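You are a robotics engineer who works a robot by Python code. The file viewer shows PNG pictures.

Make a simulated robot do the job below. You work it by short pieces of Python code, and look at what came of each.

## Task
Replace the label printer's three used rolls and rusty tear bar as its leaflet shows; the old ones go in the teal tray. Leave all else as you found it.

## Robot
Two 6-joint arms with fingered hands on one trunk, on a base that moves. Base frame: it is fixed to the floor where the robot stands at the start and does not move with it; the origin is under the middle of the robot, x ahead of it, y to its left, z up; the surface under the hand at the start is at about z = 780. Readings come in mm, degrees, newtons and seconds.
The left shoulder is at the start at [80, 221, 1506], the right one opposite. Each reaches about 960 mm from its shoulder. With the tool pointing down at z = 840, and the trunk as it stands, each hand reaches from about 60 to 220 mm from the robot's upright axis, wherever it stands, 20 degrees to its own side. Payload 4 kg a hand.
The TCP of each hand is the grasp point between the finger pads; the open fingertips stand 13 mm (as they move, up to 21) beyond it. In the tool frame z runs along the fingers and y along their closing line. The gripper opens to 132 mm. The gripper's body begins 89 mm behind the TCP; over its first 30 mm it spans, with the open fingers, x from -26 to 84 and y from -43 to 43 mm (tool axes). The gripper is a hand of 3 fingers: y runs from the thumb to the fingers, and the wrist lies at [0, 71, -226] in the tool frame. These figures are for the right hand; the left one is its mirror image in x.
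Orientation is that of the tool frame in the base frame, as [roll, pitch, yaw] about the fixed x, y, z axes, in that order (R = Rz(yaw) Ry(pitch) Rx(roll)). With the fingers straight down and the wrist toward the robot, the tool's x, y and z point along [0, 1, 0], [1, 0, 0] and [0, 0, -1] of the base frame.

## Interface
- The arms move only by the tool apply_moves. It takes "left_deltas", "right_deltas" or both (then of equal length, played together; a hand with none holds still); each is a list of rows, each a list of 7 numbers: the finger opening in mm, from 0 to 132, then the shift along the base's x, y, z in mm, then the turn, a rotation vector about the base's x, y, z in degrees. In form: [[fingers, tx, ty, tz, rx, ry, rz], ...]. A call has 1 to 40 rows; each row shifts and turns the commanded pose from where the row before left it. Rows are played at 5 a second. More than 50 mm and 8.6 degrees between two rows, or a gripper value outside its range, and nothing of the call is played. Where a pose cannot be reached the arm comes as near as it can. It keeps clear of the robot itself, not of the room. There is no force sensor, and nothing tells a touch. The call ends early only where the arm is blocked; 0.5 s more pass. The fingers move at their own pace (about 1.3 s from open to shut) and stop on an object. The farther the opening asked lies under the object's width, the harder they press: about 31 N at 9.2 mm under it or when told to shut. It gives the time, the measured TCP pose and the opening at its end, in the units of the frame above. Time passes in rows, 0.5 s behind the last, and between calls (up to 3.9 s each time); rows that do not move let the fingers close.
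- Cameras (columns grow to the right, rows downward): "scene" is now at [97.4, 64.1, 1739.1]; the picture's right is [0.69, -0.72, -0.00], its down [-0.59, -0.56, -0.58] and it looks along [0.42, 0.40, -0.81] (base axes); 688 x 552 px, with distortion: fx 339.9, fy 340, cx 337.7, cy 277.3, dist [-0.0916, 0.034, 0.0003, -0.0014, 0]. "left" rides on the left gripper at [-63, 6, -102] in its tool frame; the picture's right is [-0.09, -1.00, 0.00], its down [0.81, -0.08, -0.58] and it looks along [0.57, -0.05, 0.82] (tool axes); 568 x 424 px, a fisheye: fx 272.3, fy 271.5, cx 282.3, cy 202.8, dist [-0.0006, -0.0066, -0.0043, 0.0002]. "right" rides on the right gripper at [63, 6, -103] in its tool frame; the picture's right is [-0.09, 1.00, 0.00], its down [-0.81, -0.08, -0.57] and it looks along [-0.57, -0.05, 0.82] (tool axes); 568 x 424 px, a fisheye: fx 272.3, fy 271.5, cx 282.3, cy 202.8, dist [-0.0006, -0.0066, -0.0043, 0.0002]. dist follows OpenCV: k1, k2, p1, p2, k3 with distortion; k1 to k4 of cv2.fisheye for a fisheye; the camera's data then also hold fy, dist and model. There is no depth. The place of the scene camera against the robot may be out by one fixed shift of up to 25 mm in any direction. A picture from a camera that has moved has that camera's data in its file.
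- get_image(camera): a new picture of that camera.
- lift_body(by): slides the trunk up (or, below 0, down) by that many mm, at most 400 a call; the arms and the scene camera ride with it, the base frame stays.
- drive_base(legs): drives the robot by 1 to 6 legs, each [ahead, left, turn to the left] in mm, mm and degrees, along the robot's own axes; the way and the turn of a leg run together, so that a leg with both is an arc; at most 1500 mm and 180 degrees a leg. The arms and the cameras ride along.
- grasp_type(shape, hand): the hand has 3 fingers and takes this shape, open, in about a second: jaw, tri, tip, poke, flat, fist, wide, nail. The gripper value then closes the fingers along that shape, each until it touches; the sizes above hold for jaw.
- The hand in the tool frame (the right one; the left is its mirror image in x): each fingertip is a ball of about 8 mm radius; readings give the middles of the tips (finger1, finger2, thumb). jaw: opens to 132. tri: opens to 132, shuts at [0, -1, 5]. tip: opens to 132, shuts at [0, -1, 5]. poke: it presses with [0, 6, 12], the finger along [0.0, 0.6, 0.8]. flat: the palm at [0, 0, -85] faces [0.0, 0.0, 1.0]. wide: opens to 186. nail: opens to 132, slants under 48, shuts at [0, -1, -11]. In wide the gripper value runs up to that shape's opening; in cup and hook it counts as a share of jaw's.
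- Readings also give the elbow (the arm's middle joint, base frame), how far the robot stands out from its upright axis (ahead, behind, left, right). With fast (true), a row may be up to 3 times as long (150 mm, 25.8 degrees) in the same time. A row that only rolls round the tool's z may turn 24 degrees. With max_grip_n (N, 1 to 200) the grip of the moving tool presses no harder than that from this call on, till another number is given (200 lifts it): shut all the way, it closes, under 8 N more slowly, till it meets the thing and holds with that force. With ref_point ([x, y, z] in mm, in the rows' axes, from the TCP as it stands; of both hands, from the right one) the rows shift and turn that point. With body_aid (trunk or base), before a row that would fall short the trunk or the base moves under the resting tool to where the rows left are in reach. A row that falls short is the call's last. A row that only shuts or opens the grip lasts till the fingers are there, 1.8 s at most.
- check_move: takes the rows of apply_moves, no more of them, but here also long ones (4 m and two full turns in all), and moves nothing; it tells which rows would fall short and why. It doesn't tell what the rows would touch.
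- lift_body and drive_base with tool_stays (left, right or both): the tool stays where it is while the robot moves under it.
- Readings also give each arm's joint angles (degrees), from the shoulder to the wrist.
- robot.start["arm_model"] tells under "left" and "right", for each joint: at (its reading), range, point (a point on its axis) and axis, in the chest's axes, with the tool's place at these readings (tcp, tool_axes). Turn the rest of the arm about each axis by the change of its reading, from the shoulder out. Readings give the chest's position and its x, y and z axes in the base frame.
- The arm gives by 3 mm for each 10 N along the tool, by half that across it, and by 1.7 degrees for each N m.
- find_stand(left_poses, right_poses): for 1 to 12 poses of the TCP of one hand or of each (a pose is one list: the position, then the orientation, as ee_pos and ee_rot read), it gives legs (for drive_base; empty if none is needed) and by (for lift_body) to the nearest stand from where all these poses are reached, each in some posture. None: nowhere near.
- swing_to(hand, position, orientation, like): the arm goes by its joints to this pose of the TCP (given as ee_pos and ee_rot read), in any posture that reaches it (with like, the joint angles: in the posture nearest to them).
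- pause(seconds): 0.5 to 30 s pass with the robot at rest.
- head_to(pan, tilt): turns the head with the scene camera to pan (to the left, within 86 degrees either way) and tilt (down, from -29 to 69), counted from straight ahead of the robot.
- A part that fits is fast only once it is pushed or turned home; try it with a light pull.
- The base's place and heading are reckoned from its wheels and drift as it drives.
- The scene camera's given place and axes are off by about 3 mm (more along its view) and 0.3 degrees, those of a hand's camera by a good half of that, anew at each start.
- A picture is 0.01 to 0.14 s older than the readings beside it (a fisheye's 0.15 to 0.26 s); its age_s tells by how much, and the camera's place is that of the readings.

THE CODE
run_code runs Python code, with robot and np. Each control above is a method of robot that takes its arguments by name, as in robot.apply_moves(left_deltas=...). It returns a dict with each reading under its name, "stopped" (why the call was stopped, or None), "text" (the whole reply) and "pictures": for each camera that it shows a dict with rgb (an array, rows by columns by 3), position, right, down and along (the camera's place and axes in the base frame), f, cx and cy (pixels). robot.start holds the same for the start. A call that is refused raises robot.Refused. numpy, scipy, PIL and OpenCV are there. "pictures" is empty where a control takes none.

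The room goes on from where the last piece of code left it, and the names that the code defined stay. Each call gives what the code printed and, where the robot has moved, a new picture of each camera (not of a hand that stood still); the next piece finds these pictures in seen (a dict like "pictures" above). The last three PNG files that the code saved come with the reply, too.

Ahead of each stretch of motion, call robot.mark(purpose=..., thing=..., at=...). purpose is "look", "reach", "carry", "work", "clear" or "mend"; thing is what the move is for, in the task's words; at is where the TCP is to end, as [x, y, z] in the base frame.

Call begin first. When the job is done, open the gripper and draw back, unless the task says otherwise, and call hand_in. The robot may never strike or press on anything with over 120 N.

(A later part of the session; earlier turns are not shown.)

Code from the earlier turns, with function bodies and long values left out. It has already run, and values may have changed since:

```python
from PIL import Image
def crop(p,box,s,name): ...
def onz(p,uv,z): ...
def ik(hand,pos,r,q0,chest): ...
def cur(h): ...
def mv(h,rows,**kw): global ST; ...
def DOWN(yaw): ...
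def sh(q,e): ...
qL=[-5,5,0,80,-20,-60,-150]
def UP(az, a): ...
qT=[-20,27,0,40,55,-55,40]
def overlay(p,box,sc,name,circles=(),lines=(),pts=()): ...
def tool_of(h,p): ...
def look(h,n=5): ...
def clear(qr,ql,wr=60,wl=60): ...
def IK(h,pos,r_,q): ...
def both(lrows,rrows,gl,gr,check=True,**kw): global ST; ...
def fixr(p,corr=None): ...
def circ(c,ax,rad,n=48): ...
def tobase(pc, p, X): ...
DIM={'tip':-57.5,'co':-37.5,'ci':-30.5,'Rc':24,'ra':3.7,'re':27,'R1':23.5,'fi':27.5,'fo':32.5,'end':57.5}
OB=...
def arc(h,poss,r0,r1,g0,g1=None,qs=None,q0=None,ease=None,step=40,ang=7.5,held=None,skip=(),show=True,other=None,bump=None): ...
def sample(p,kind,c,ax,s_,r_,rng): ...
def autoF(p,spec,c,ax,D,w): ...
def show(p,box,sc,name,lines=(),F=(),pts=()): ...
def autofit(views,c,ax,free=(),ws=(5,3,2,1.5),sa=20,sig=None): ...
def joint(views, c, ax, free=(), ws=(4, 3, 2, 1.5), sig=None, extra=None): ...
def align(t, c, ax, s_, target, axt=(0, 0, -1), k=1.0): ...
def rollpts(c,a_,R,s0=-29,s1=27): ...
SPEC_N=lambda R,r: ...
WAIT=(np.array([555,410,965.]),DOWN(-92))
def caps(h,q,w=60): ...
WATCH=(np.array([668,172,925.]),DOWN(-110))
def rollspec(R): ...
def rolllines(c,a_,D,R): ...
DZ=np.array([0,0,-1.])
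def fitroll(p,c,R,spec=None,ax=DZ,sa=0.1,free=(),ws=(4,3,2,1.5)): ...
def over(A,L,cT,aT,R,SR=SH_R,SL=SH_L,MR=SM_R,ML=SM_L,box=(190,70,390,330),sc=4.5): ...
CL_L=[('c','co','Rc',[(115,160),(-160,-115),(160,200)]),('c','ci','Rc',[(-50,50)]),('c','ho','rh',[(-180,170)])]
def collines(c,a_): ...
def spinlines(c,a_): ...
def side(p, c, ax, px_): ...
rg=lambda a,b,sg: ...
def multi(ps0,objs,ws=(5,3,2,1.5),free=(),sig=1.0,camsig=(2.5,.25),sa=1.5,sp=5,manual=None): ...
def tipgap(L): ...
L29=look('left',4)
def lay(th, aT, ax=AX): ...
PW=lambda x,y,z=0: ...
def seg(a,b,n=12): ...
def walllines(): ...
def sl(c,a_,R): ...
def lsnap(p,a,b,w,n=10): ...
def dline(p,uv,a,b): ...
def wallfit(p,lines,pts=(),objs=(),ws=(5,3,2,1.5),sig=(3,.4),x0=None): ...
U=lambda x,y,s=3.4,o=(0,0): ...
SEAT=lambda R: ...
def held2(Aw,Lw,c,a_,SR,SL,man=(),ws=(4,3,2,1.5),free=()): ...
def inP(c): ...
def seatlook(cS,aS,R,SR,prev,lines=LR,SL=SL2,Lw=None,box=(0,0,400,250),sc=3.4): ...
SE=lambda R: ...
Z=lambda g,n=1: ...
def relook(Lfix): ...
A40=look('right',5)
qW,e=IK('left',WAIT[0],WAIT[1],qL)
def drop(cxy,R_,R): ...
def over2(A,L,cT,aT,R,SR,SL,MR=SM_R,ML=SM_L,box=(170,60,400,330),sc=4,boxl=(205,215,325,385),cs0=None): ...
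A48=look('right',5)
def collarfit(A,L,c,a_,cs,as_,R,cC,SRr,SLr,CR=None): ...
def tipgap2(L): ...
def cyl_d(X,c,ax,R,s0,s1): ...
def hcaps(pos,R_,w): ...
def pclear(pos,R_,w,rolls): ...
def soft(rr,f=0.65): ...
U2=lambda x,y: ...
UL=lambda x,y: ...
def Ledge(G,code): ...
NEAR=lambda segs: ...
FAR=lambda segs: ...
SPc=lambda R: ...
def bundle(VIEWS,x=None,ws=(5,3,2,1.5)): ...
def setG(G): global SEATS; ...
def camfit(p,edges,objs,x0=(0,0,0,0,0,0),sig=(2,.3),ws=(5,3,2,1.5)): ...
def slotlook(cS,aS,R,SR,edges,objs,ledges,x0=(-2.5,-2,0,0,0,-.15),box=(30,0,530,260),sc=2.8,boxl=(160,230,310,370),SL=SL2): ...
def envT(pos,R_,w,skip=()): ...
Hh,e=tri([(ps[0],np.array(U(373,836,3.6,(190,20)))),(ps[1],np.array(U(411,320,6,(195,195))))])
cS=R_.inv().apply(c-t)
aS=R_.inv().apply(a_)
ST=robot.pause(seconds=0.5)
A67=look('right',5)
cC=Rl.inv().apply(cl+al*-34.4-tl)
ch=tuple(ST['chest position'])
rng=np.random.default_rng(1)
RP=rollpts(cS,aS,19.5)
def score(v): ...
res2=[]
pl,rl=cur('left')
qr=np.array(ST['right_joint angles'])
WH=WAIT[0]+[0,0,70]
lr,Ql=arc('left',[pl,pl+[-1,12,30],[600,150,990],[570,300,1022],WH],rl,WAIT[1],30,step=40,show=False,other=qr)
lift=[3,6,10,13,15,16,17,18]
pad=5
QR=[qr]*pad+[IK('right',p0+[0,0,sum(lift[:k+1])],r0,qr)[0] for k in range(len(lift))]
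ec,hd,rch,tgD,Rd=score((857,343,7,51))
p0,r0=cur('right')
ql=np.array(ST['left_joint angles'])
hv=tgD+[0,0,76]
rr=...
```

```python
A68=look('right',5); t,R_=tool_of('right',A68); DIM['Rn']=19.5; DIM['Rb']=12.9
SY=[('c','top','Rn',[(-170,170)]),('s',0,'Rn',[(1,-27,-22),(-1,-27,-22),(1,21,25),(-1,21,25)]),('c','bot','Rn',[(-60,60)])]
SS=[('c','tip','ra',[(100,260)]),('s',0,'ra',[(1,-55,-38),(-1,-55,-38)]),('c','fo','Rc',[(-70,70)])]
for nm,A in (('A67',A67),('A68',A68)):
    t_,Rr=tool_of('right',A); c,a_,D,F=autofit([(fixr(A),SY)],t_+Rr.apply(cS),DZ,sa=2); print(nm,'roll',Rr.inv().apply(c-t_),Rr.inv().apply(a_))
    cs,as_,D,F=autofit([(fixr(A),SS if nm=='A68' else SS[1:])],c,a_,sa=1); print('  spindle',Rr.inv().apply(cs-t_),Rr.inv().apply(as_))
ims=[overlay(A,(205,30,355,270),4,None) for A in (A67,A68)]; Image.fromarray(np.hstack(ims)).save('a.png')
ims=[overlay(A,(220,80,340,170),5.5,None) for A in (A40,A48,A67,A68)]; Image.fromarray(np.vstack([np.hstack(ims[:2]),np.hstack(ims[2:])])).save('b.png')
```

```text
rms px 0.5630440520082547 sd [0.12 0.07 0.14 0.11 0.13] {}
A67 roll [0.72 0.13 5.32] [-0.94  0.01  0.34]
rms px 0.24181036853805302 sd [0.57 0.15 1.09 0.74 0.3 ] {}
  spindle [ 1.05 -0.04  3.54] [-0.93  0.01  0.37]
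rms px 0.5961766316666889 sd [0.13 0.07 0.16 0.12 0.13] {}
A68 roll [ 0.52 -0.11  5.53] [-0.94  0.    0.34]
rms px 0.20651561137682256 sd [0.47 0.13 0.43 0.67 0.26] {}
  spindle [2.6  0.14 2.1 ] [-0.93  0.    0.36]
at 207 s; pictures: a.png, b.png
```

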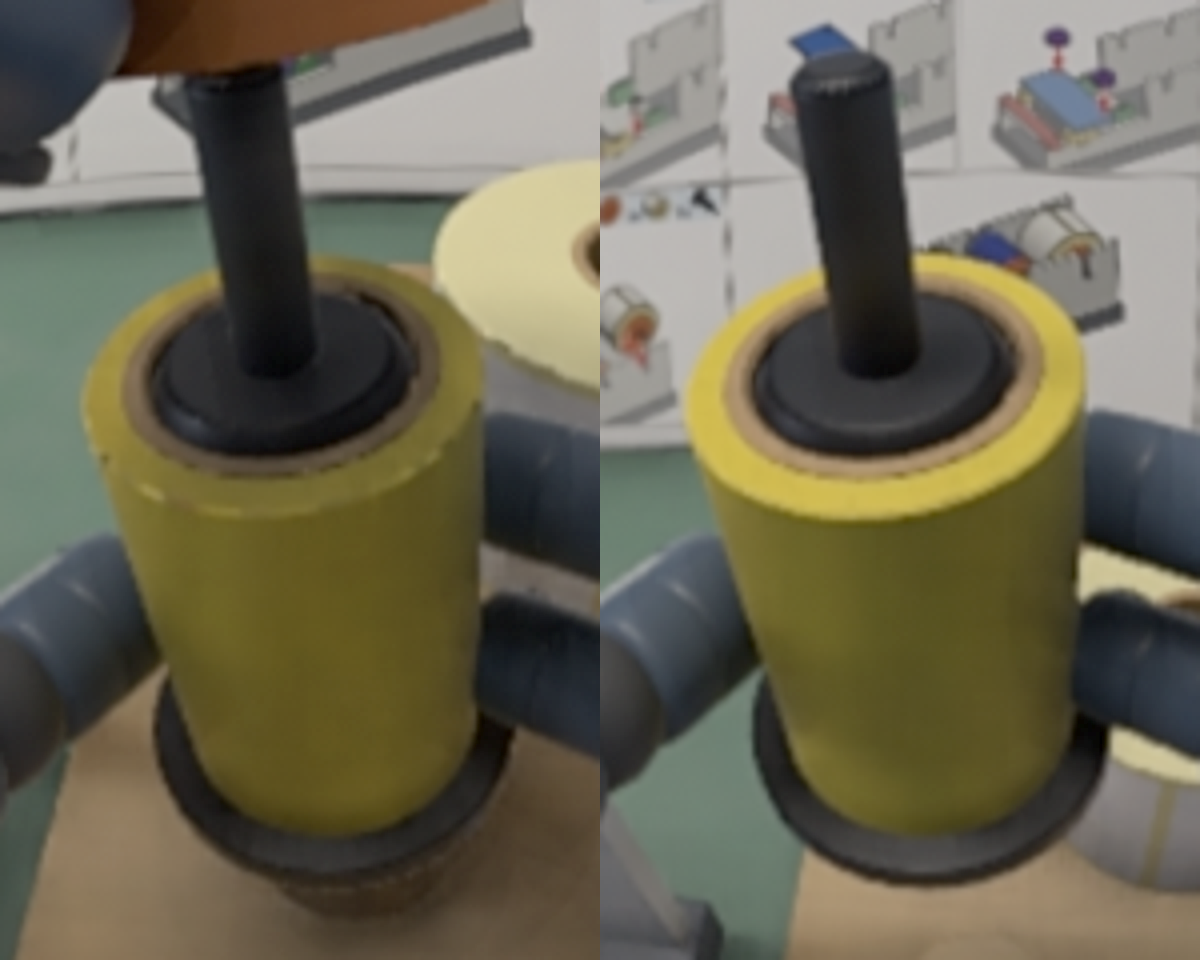

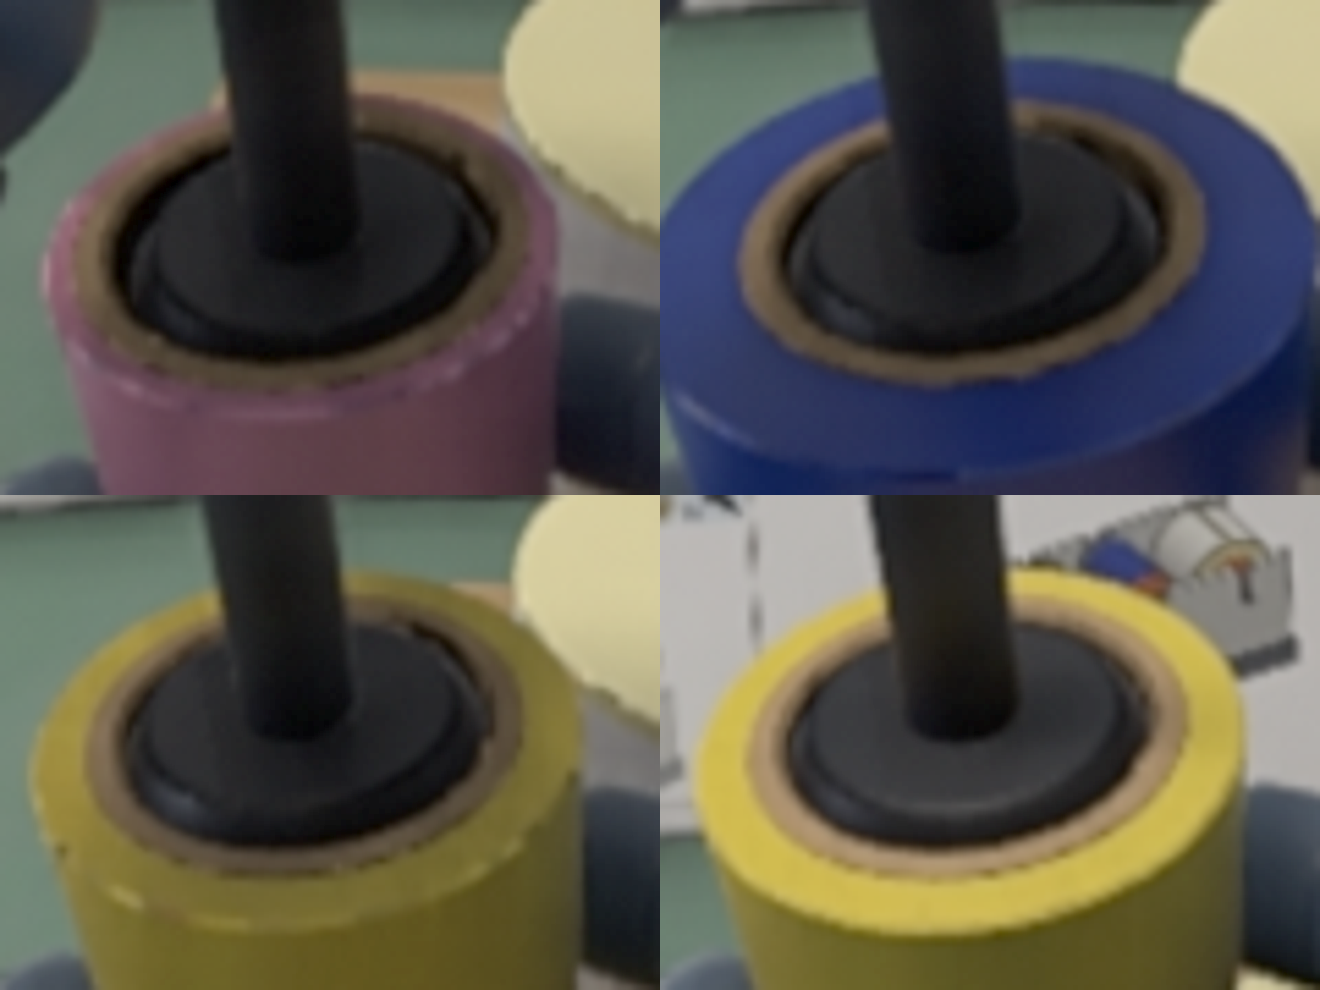

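```python
pl,rl=cur('left'); p0,r0=cur('right')
lr,Ql=arc('left',[pl,[605,300,1010],[655,215,960],WATCH[0]],rl,WATCH[1],30,step=36,show=False)
rr=[[24,0,0,-z,0,0,0] for z in (8,14,16,16,13,9)]
robot.mark(purpose='mend',thing='third spindle, which came up in the tight yellow roll, back into the stand',at=[float(x) for x in p0+[0,0,-98]])
both(soft(lr),rr,30,24); ST=robot.pause(seconds=0.5)
A69=look('right',5); L69=look('left',5); t,R_=tool_of('right',A69); DIM['Rn']=19.5
SRy=[('c','tip','ra',[(100,260)]),('s',0,'ra',[(1,-55,-38),(-1,-55,-38)]),('c','fo','Rc',[(-70,70)]),('s',0,'Rn',[(1,-24,-20),(-1,-24,-20),(1,12,22),(-1,12,22)]),('c','bot','Rn',[(-60,60)])]
SLy=[('c','tip','ra',[(100,260)]),('s',0,'ra',[(1,-55,-42),(-1,-55,-42)]),('s',0,'Rn',[(1,-22,-10),(-1,-22,-10)]),('c','fo','Rc',[(-60,-20),(20,60)])]
c,a_,D,ps,Fs=joint([(fixr(A69),SRy),(L69,SLy)],t+R_.apply(cS),R_.apply(aS),ws=(5,3,2,1.5)); print(t,c,np.degrees(a_[:2]),'end',c+a_*56.2,'in tool',R_.inv().apply(c-t))
hl=[circ(Hh,DZ,4.7),circ(Hh,DZ,15.5)]; sy=lambda c,a_: [circ(c+a_*s_,a_,r_) for s_,r_ in ((26.8,24),(31.6,24),(-58.8,3.7),(56.2,3.7),(-30.5,10.2),(26.2,19.5),(-29.5,19.5))]
show(ps[0],(190,20,390,330),3.6,'a.png',sy(c,a_)+hl,Fs[0]); show(ps[1],(195,195,335,385),6,'b.png',sy(c,a_)+hl,Fs[1])
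```

```text
left 9 rows; ik err 0.0 env (31, 'f2a', 'printer') arms  j6 80 j7 165
left t 210.7 [667.3, 171.7, 925.0] [179.5, 0.0, -110.0] w 40.5 q [-37.0, 19.0, 0.0, 75.2, -13.0, -56.5, -159.2]
right t 210.7 [610.0, 34.8, 869.6] [-179.9, -71.0, 9.8] w 35.5 q [31.4, -11.9, 0.0, 75.2, 79.9, -77.5, -12.4]
rms [0.47, 0.23] {} cam [ 4.52  4.68 -1.43  0.04 -0.    0.02]
[610.41  35.87 868.65] [614.44  36.47 869.52] [ 0.7  -0.24] end [615.12  36.23 813.33] in tool [2.15 0.11 3.56]
at 211 s; pictures: scene, right, left, a.png, b.png
```

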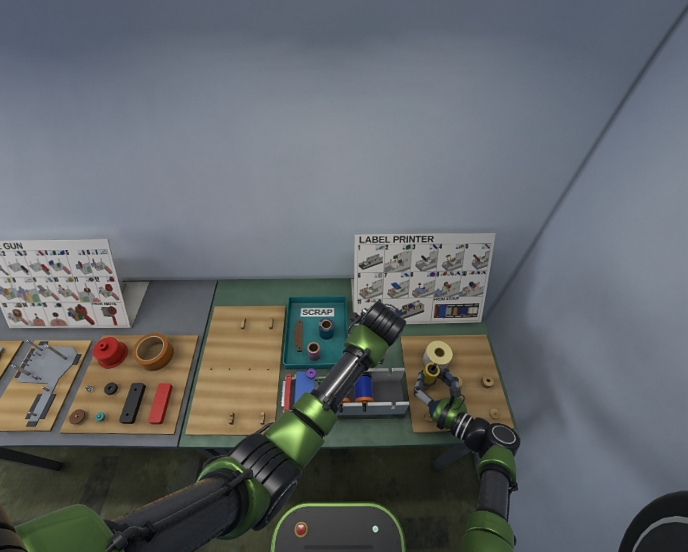

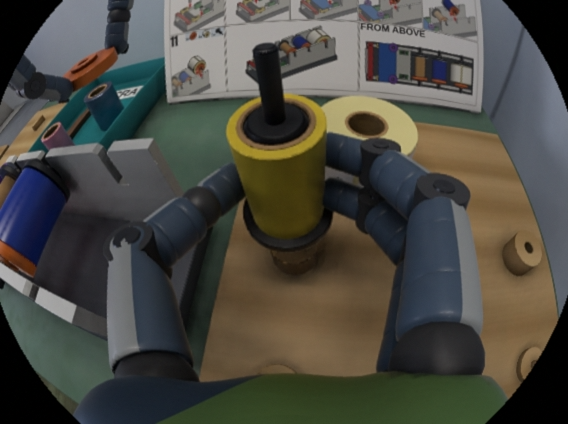

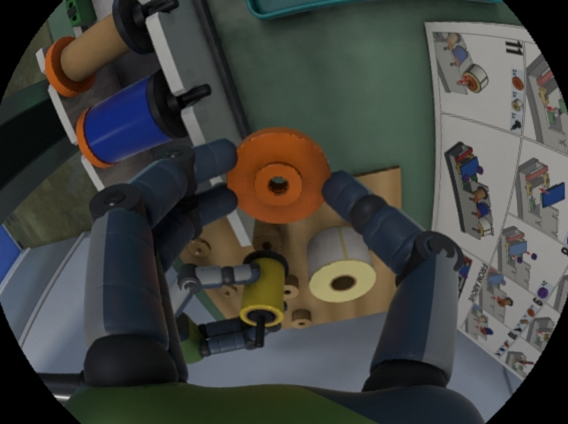

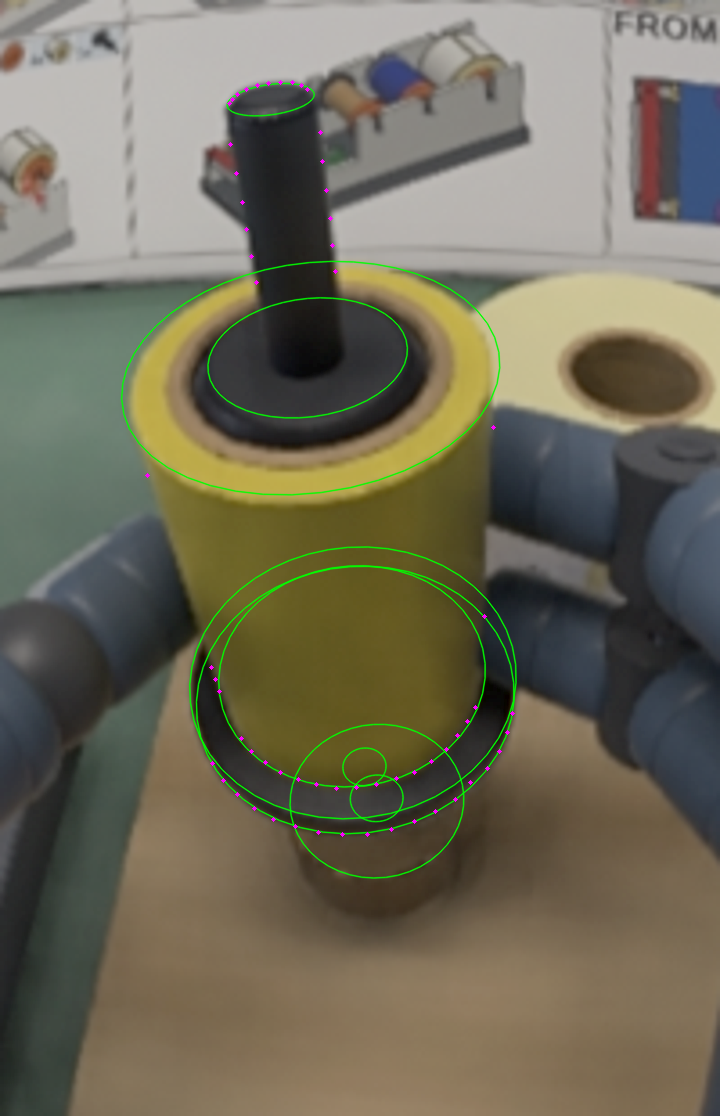

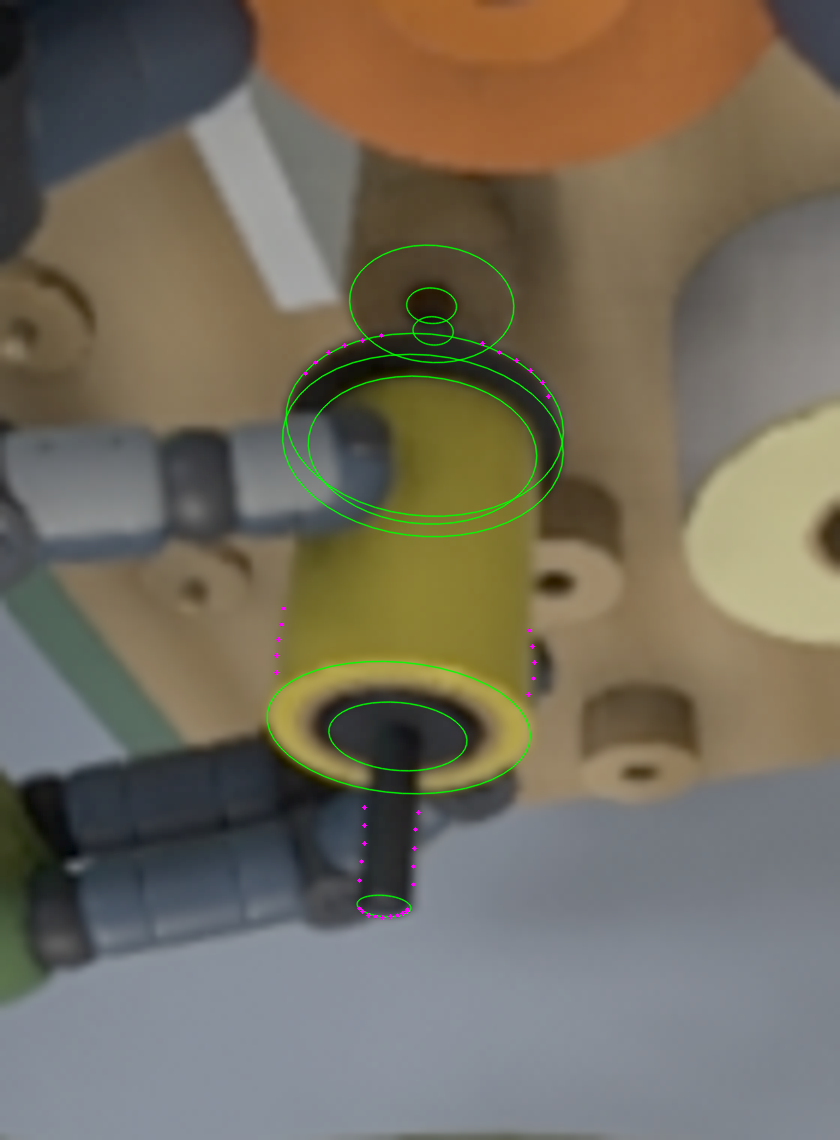

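```python
mv('right',[[24,-1.0,-1.8,-4,0,0,0],[24,0,0,-3.5,0,0,0],[24,0,0,-5,0,0,0],[24,0,0,-7,0,0,0],[24,0,0,-4.8,0,0,0]]); ST=robot.pause(seconds=0.5)
Lfix=ps[1]; cS=R_.inv().apply(c-t); aS=R_.inv().apply(a_)
A70=look('right',5); L70=relook(Lfix); t,R_=tool_of('right',A70)
c,a_,D,ps,Fs=joint([(L70,SLy),(fixr(A70),SRy)],[614.2,34.8,845],DZ,ws=(4,3,2,1.5)); print(t,c,np.degrees(a_[:2]),'tip',c+a_*-58.8)
cb=tobase(ps[1],A70,c); print('in tool',R_.inv().apply(cb-t),cS)
show(ps[0],(195,195,335,385),5,'b.png',sy(c,a_)+hl,Fs[0])
qr=np.array(ST['right_joint angles']); p0,r0=cur('right'); RD=DOWN(-126)
for off in ((0,9.5),(0,-9.5),(9.5,0),(-9.5,0)):
    tgl=np.array([611.3,34.8,905.3])-RD.apply([cC[0]+off[0],cC[1]+off[1],cC[2]+3.75]); ql_,e=IK('left',tgl,RD,qL)
    print(off,tgl,[clear(IK('right',p0+[0,0,dz],r0,qr)[0],ql_,36,41)[0] for dz in (0,15,22)])
```

```text
right t 212.5 [608.7, 32.6, 843.3] [179.8, -71.1, 10.1] w 35.5 q [32.0, -9.3, 0.0, 67.7, 80.8, -77.2, -17.5]
rms [0.26, 0.52] {} cam [-0.28 -1.15 -1.56 -0.04 -0.09 -0.01]
[608.74  34.06 845.  ] [613.29  33.65 843.89] [ 0.45 -0.28] tip [612.82  33.94 902.69]
in tool [ 1.86 -0.01  4.39] [2.15 0.11 3.56]
(0, 9.5) [621.04  28.29 917.31] [(27, 'cam', 'f2m'), (25, 'cam', 'f2b'), (24, 'cam', 'f2b')]
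(0, -9.5) [605.67  39.45 917.31] [(22, 'cam', 'f2m'), (22, 'cam', 'f2m'), (21, 'cam', 'f2b')]
(9.5, 0) [618.94  41.55 917.31] [(33, 'cam', 'f2m'), (32, 'cam', 'f2b'), (28, 'thm', 'f1a')]
(-9.5, 0) [607.77  26.18 917.31] [(15, 'cam', 'f2m'), (14, 'cam', 'f2b'), (12, 'cam', 'f2b')]
at 213 s; pictures: scene, right, b.png
```

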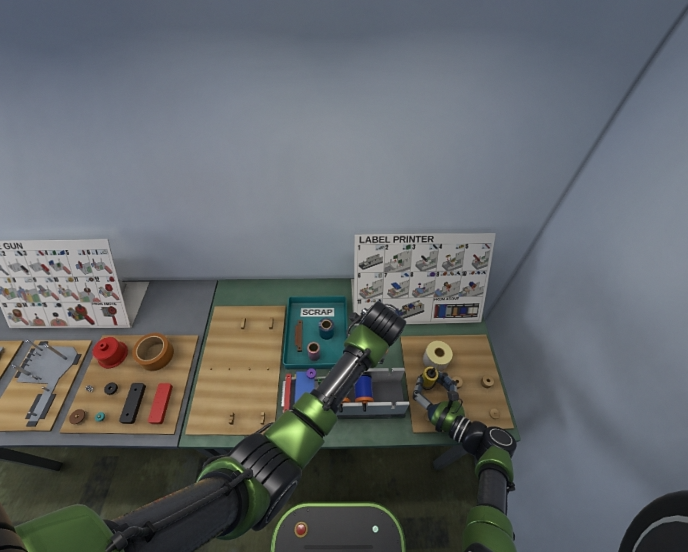

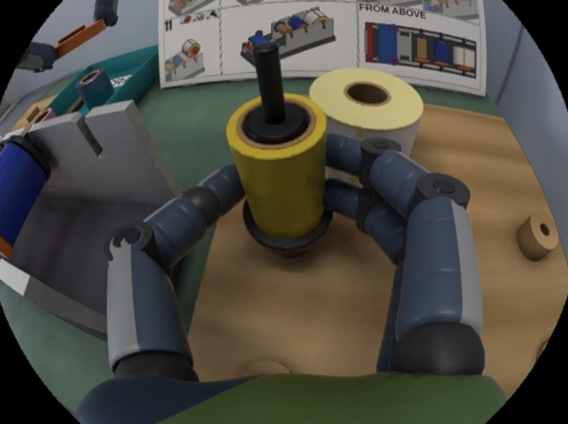

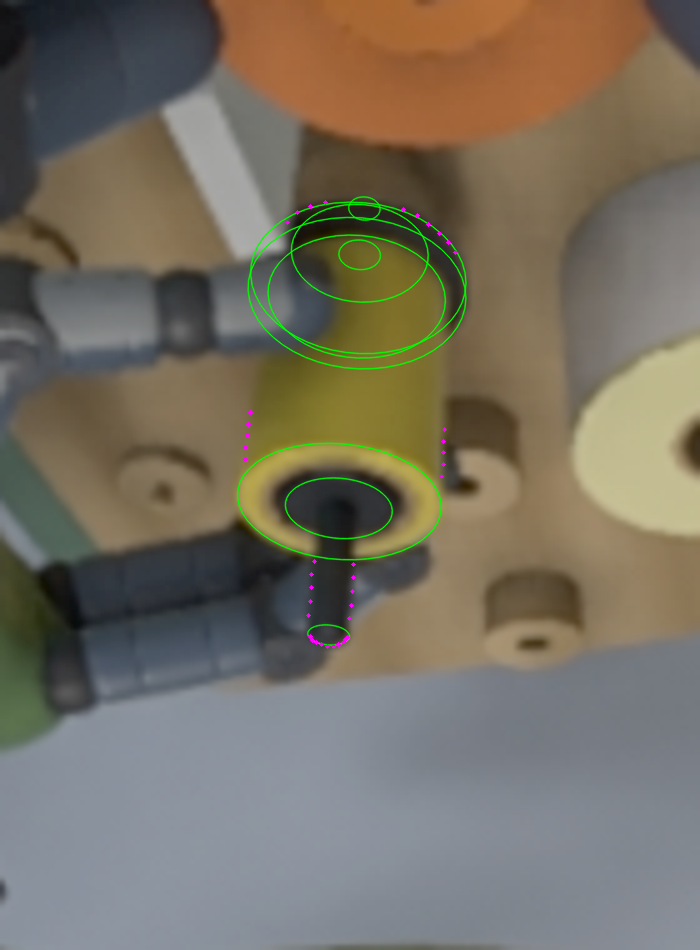

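```python
pl,rl=cur('left'); hv=np.array([610.7,33.7,905.3+4])-RD.apply([cC[0],cC[1]+10,cC[2]+3.75]); print(hv)
lr,Ql=arc('left',[pl,[648,110,944],[627,48,938],hv],rl,RD,30,step=30,other=qr,skip=('printer','spindle','mand'),show=False)
robot.mark(purpose='mend',thing='third spindle, held down by its tip while the tight yellow roll is pulled',at=[float(x) for x in hv+[0,0,-5]])
mv('left',soft(lr)); ST=robot.pause(seconds=0.5)
A71=look('right',5); L71=look('left',5); tl,Rl=tool_of('left',L71); t,R_=tool_of('right',A71); DIM['Rn']=19.5
CR=[('c','co','Rc',[(-75,0)]),('c','ci','Rc',[(-75,15)]),('s',0,'Rc',[(-1,-36.5,-32)])]
SRy2=[('s',0,'ra',[(1,-50,-38),(-1,-50,-38)])]+SRy[2:]
SLy2=[('s',0,'Rn',[(1,-22,0),(-1,-22,0)]),('c','fo','Rc',[(-60,20)])]
O,ps,Fs,D=multi([fixr(A71),L71],[(t+R_.apply(cS),R_.apply(aS),[SRy2,SLy2]),(tl+Rl.apply(cC)+DZ*34.4+[2,0,-1],DZ,[CR,CL_L])],ws=(7,5,3,2,1.5))
(c,a_),(cc,ac)=O; tip=c+a_*-58.8; und=cc+ac*-30.6; print('tip',tip,'underside',und,np.degrees(ac[:2]),'tip from collar centre (left tool)',Rl.inv().apply(tip-und))
Ls=sy(c,a_)+[circ(cc+ac*s_,ac,r_) for s_,r_ in ((-38.1,24),(-30.6,24),(-40.9,4.5),(-30.6,4.5))]
show(ps[0],(150,0,420,270),3.6,'a.png',Ls,Fs[0][0]+Fs[1][0]); show(ps[1],(170,60,390,280),4.4,'b.png',Ls,Fs[0][1]+Fs[1][1])
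```

```text
[620.85  26.89 921.31]
left 6 rows; ik err 0.0 env (66, 'tha', 'label') arms (24, 'cam', 'f2m') j6 58 j7 162
left t 215.0 [621.9, 28.6, 921.3] [-179.8, -0.1, -126.0] w 40.0 q [-49.7, 30.2, 0.0, 57.3, -11.9, -48.5, -161.4]
rms [[0.47, 0.51], [0.65, 0.38]] cam [ 2.54  0.24 -2.12  0.88 -0.39 -0.09] {}
tip [615.52  35.43 900.93] underside [622.86  29.82 904.5 ] [-3.12  0.19] tip from collar centre (left tool) [-0.21  9.25  3.51]
at 215 s; pictures: scene, left, a.png, b.png
```

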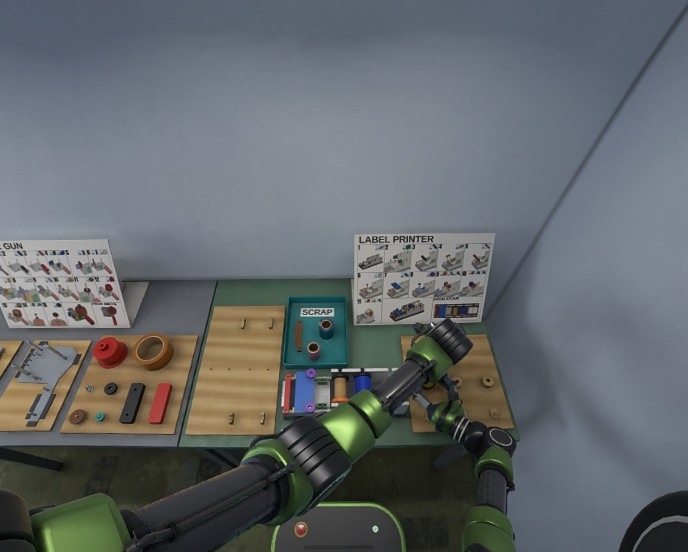

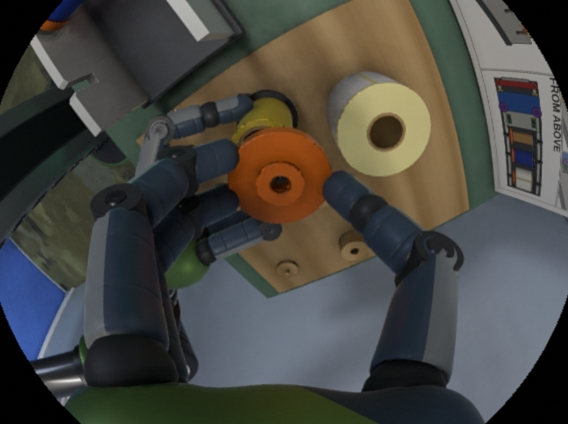

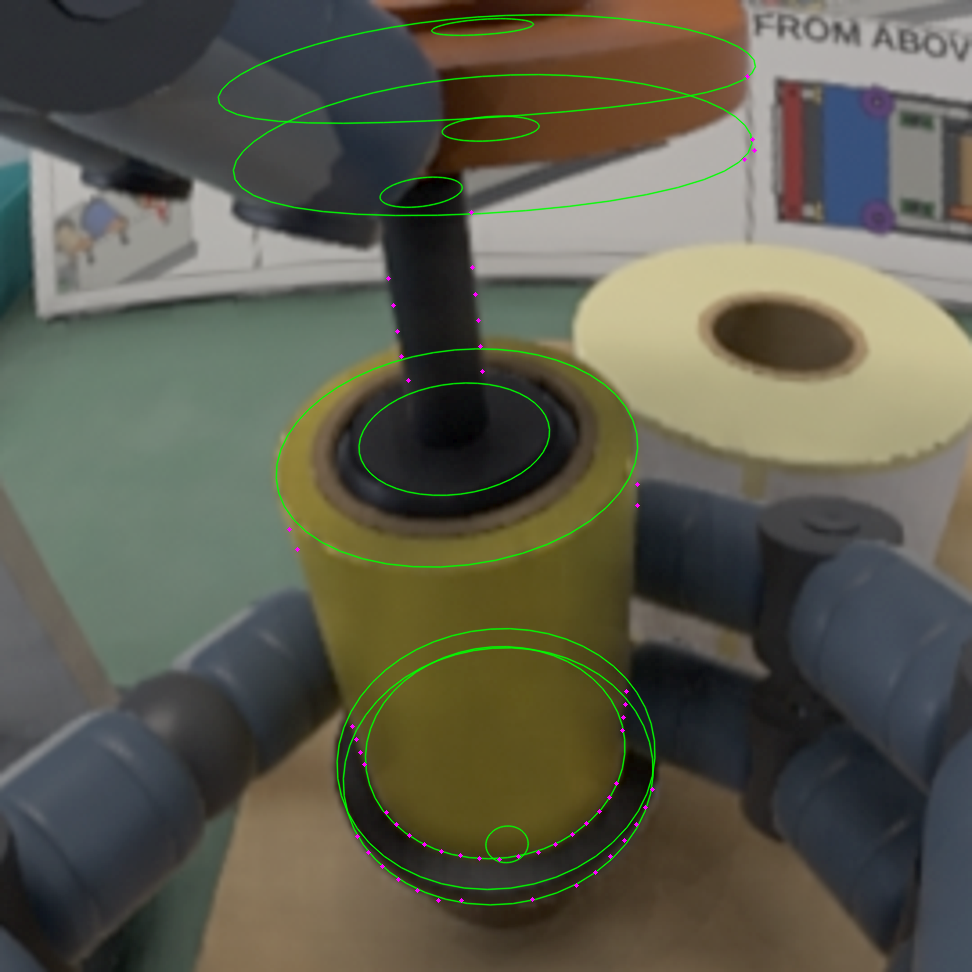

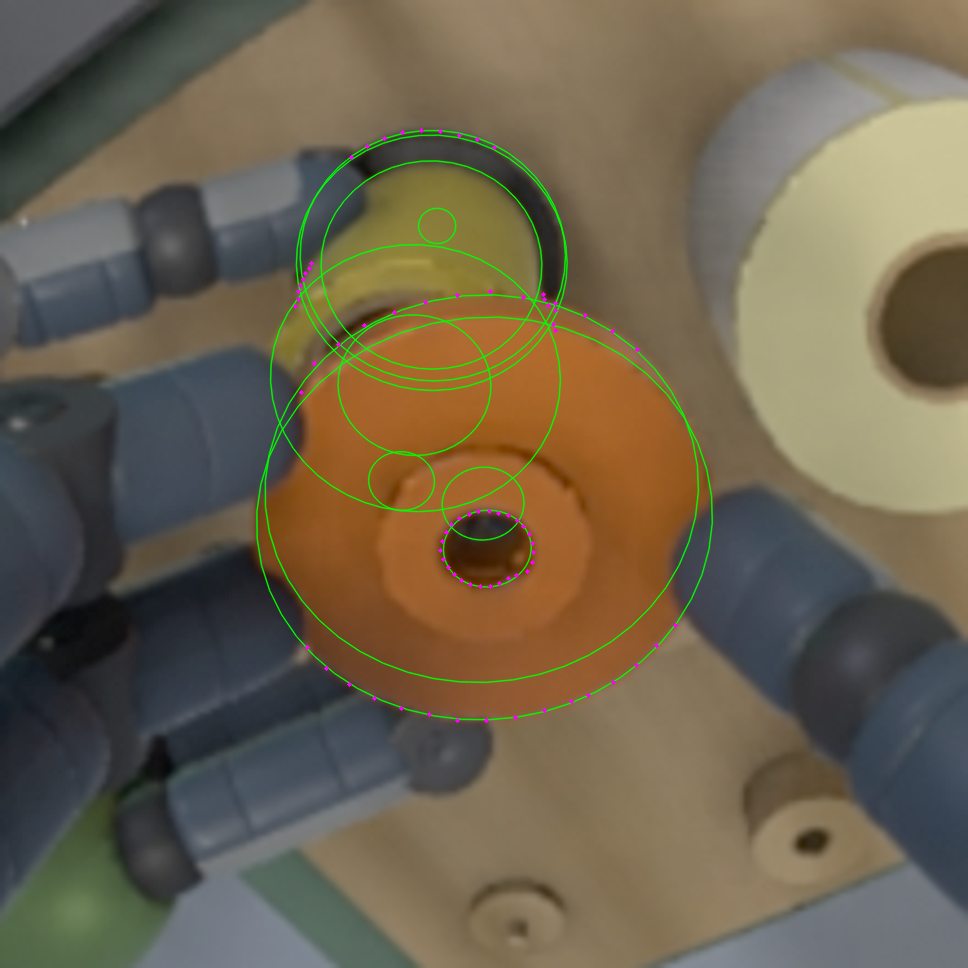

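```python
p0,r0=cur('right')
mv('left',[[30,0,0,-3,0,0,0],[30,0,0,-2.5,0,0,0]])
robot.mark(purpose='work',thing='used yellow roll, pulled up its spindle while the spindle is held down',at=[float(x) for x in p0+[0,0,22]])
mv('right',[[24,0,0,z,0,0,0] for z in (2,3,3)]); ST=robot.pause(seconds=0.5); print(ST['left_ee_pos'],ST['right_ee_pos'])
A72=look('right',5); L72=look('left',5); tl,Rl=tool_of('left',L72)
cl,al,D,F=autofit([(L72,CL_L)],tl+Rl.apply(cC)+DZ*34.4,DZ,sa=2.5,ws=(6,4,2,1.5)); print(np.degrees(al[:2]),'collar in tool',Rl.inv().apply(cl+al*-34.4-tl),cC)
ims=[overlay(A,(190,0,370,280),3.4,None) for A in (A71,A72)]; Image.fromarray(np.hstack(ims)).save('a.png'); crop(L72,(170,60,390,280),4,'b.png')
```

```text
left t 216.2 [622.1, 27.0, 917.6] [-179.7, 0.0, -126.1] w 40.0 q [-49.7, 30.5, 0.0, 56.0, -12.1, -47.5, -161.1]
right t 217.3 [608.7, 32.9, 851.9] [-179.9, -70.9, 9.8] w 35.2 q [32.0, -10.2, 0.0, 70.2, 80.4, -77.4, -15.7]
[622.1, 26.7, 917.7] [608.8, 32.8, 852.2]
rms px 0.39284461920835323 sd [0.33 0.35 0.26 0.49 0.41] {}
[-2.46 -0.64] collar in tool [0.41 1.45 8.19] [0.46 2.21 8.26]
at 218 s; pictures: scene, right, left, a.png, b.png
```

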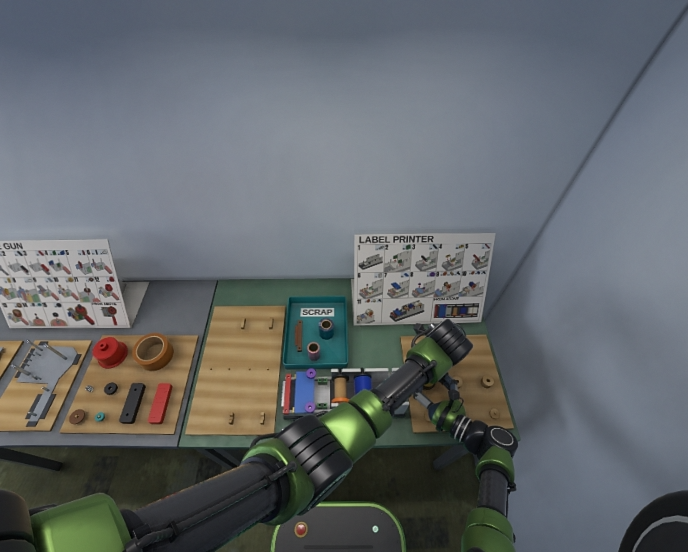

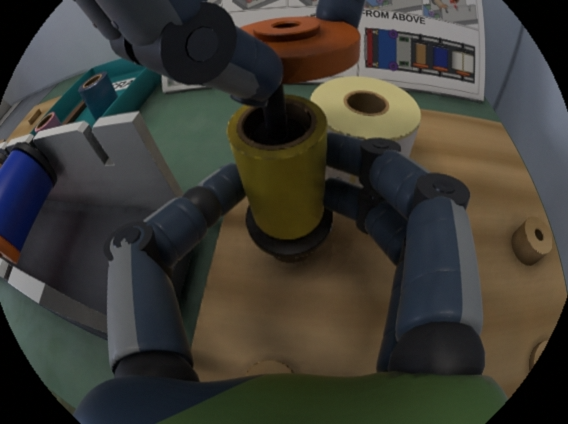

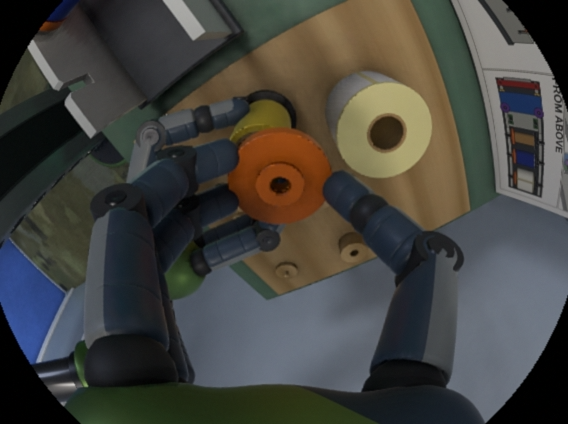

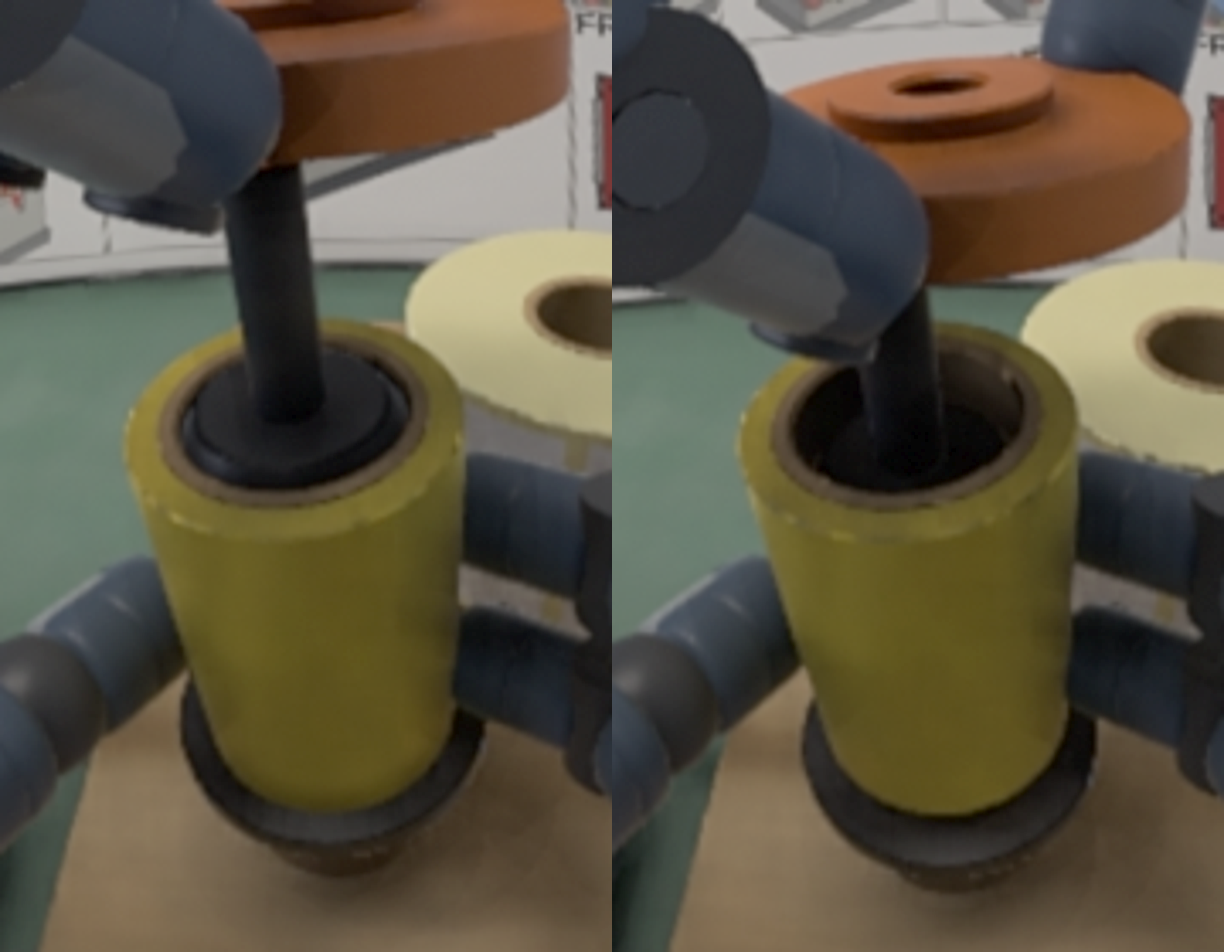

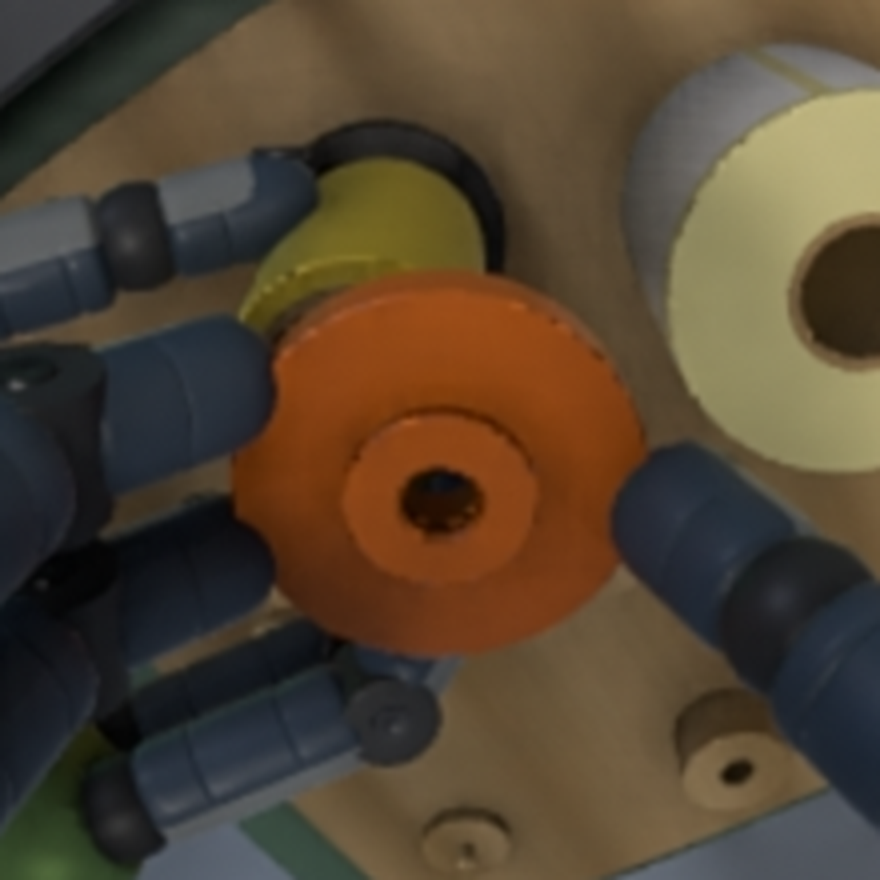

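```python
mv('right',[[24,0,0,z,0,0,0] for z in (4,4,4)])
both([[30,0,0,6,0,0,0],[30,0,1,8,0,0,0],[30,0,2,8,0,0,0]],[[24,0,0,2,0,0,0],[24,0,0,4,0,0,0],[24,0,0,5,0,0,0]],30,24); ST=robot.pause(seconds=0.5)
A73=look('right',5); L73=look('left',5); t,R_=tool_of('right',A73)
SF=[('c','fi','Rc',[(70,100),(-100,-70)]),('c','fo','Rc',[(-65,65)])]
cs,as_,D,F=autofit([(fixr(A73),SF)],[613.5,34.5,846],DZ,sa=0.3,ws=(8,5,3,2)); print('spindle centre',cs,'roll',t+R_.apply(cS))
show(fixr(A73),(170,30,400,320),3.6,'a.png',[circ(cs+as_*s_,as_,r_) for s_,r_ in ((26.8,24),(31.6,24))],F[0])
```

```text
right t 218.9 [609.8, 32.9, 863.6] [-179.9, -70.9, 9.8] w 35.2 q [32.0, -11.4, 0.0, 73.5, 79.9, -77.8, -13.5]
left t 220.6 [620.7, 29.8, 937.6] [-179.7, -0.2, -126.1] w 40.1 q [-49.6, 29.3, 0.0, 61.4, -11.3, -51.7, -162.3]
right t 220.6 [607.0, 34.6, 875.3] [-179.9, -71.0, 9.8] w 35.2 q [31.9, -12.6, 0.0, 77.0, 79.5, -78.1, -11.4]
rms px 0.2497897931037537 sd [0.26 0.18 0.56 0.31 0.3 ] {}
spindle centre [613.09  34.35 857.34] roll [611.83  34.31 876.19]
at 221 s; pictures: scene, right, left, a.png
```

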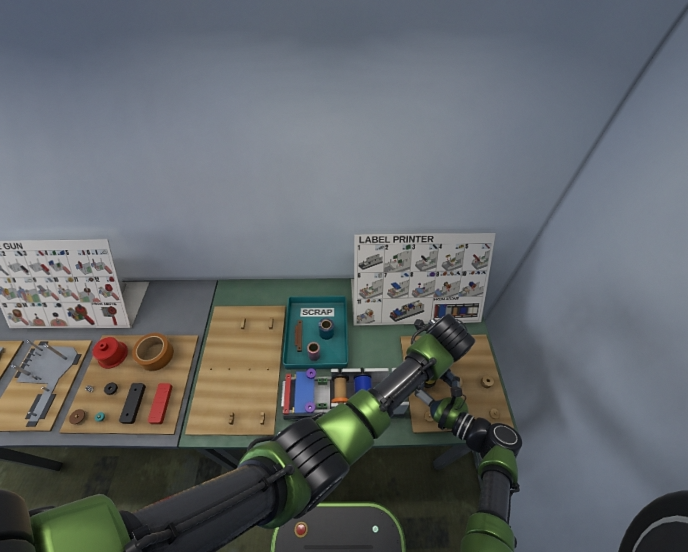

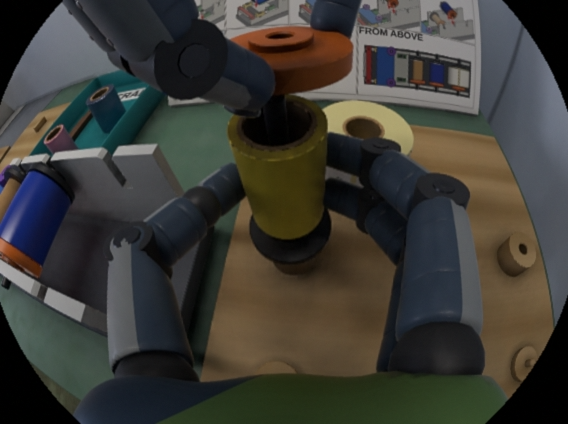

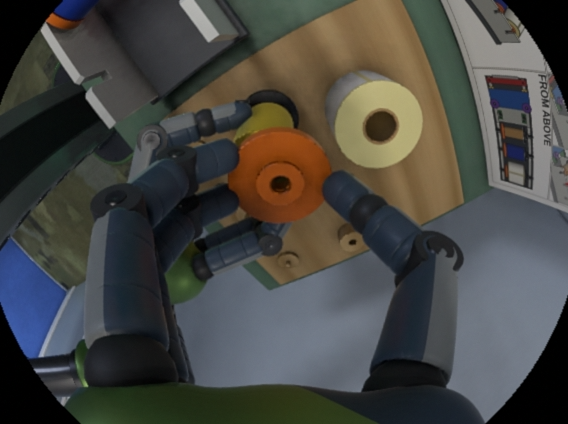

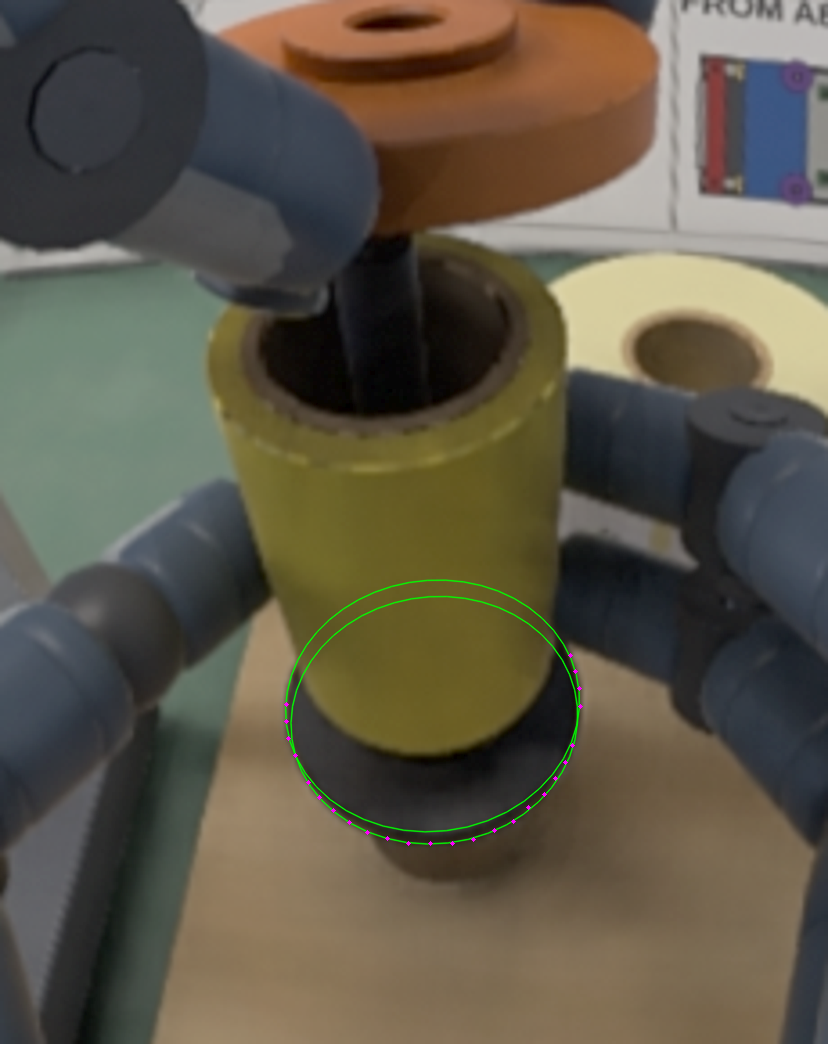

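```python
for nm,uv,z in (('brk1',(213,111),800),('brk2',(231,24),800),('pin1',(355,141),792),('pin2',(374,92),792),('brk3',(462,175),798),('corner',(177,130),786),('corner2',(478,208),786)):
    print(nm,onz(L29,uv,z))
qr=np.array(ST['right_joint angles']); p0,r0=cur('right')
for psi in (-115,-126,-135,-145):
    Rt=DOWN(psi)
    for zt in (916,903.5):
        tgl=np.array([611,34.3,zt])-Rt.apply([0,-64,13]); ql_,e=IK('left',tgl,Rt,qL)
        print(psi,np.round(tgl),sh(ql_,e),[clear(IK('right',p0+[0,0,dz],r0,qr)[0],ql_,36,112)[0] for dz in ((0,) if zt>910 else (0,15,30))])
# lowest point of the near left finger against the collar
tl,Rl=tool_of('left',L73); print(ST['left_fingertips'],tl)
crop(A73,(200,60,320,140),9,'a.png')
```

```text
brk1 [516.94 483.29 800.  ]
brk2 [516.35 567.52 800.  ]
pin1 [660.99 487.27 792.  ]
pin2 [660.37 542.11 792.  ]
brk3 [808.69 494.8  798.  ]
corner [478.53 450.07 786.  ]
corner2 [887.04 455.07 786.  ]
-115 [553.  61. 929.] [-55, 18, 0, 77, -21, -61, -146] [(13, 'palm', 'f2a')]
-115 [553.  61. 916.] [-55, 18, 0, 74, -22, -59, -145] [(11, 'palm', 'f2a'), (9, 'palm', 'f2m'), (7, 'palm', 'f2m')]
-126 [559.  72. 929.] [-52, 17, 0, 79, -12, -57, -161] [(31, 'f1a', 'tha')]
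-126 [559.  72. 916.] [-52, 17, 0, 77, -12, -55, -161] [(21, 'f1a', 'tha'), (12, 'f1a', 'tha'), (9, 'f1a', 'tha')]
-135 [566.  80. 929.] [-50, 16, 0, 80, -5, -56, -172] ERR 9 [(30, 'f1a', 'tha')]
-135 [566.  80. 916.] [-50, 16, 0, 78, -5, -54, -172] ERR 8 [(20, 'f1a', 'tha'), (11, 'f1a', 'tha'), (8, 'f1a', 'tha')]
-145 [574.  87. 929.] [-52, 16, 0, 79, -8, -54, -172] ERR 58 [(22, 'f1m', 'tha')]
-145 [574.  87. 916.] [-52, 16, 0, 77, -8, -52, -172] ERR 57 [(14, 'f1a', 'tha'), (7, 'f1a', 'tha'), (5, 'cam', 'palm')]
[[-11.6, 27.2, 4.2], [12.2, 26.7, 3.9], [0.1, -27.9, 4.0]] [622.2   27.96 936.91]
at 221 s; pictures: a.png
```

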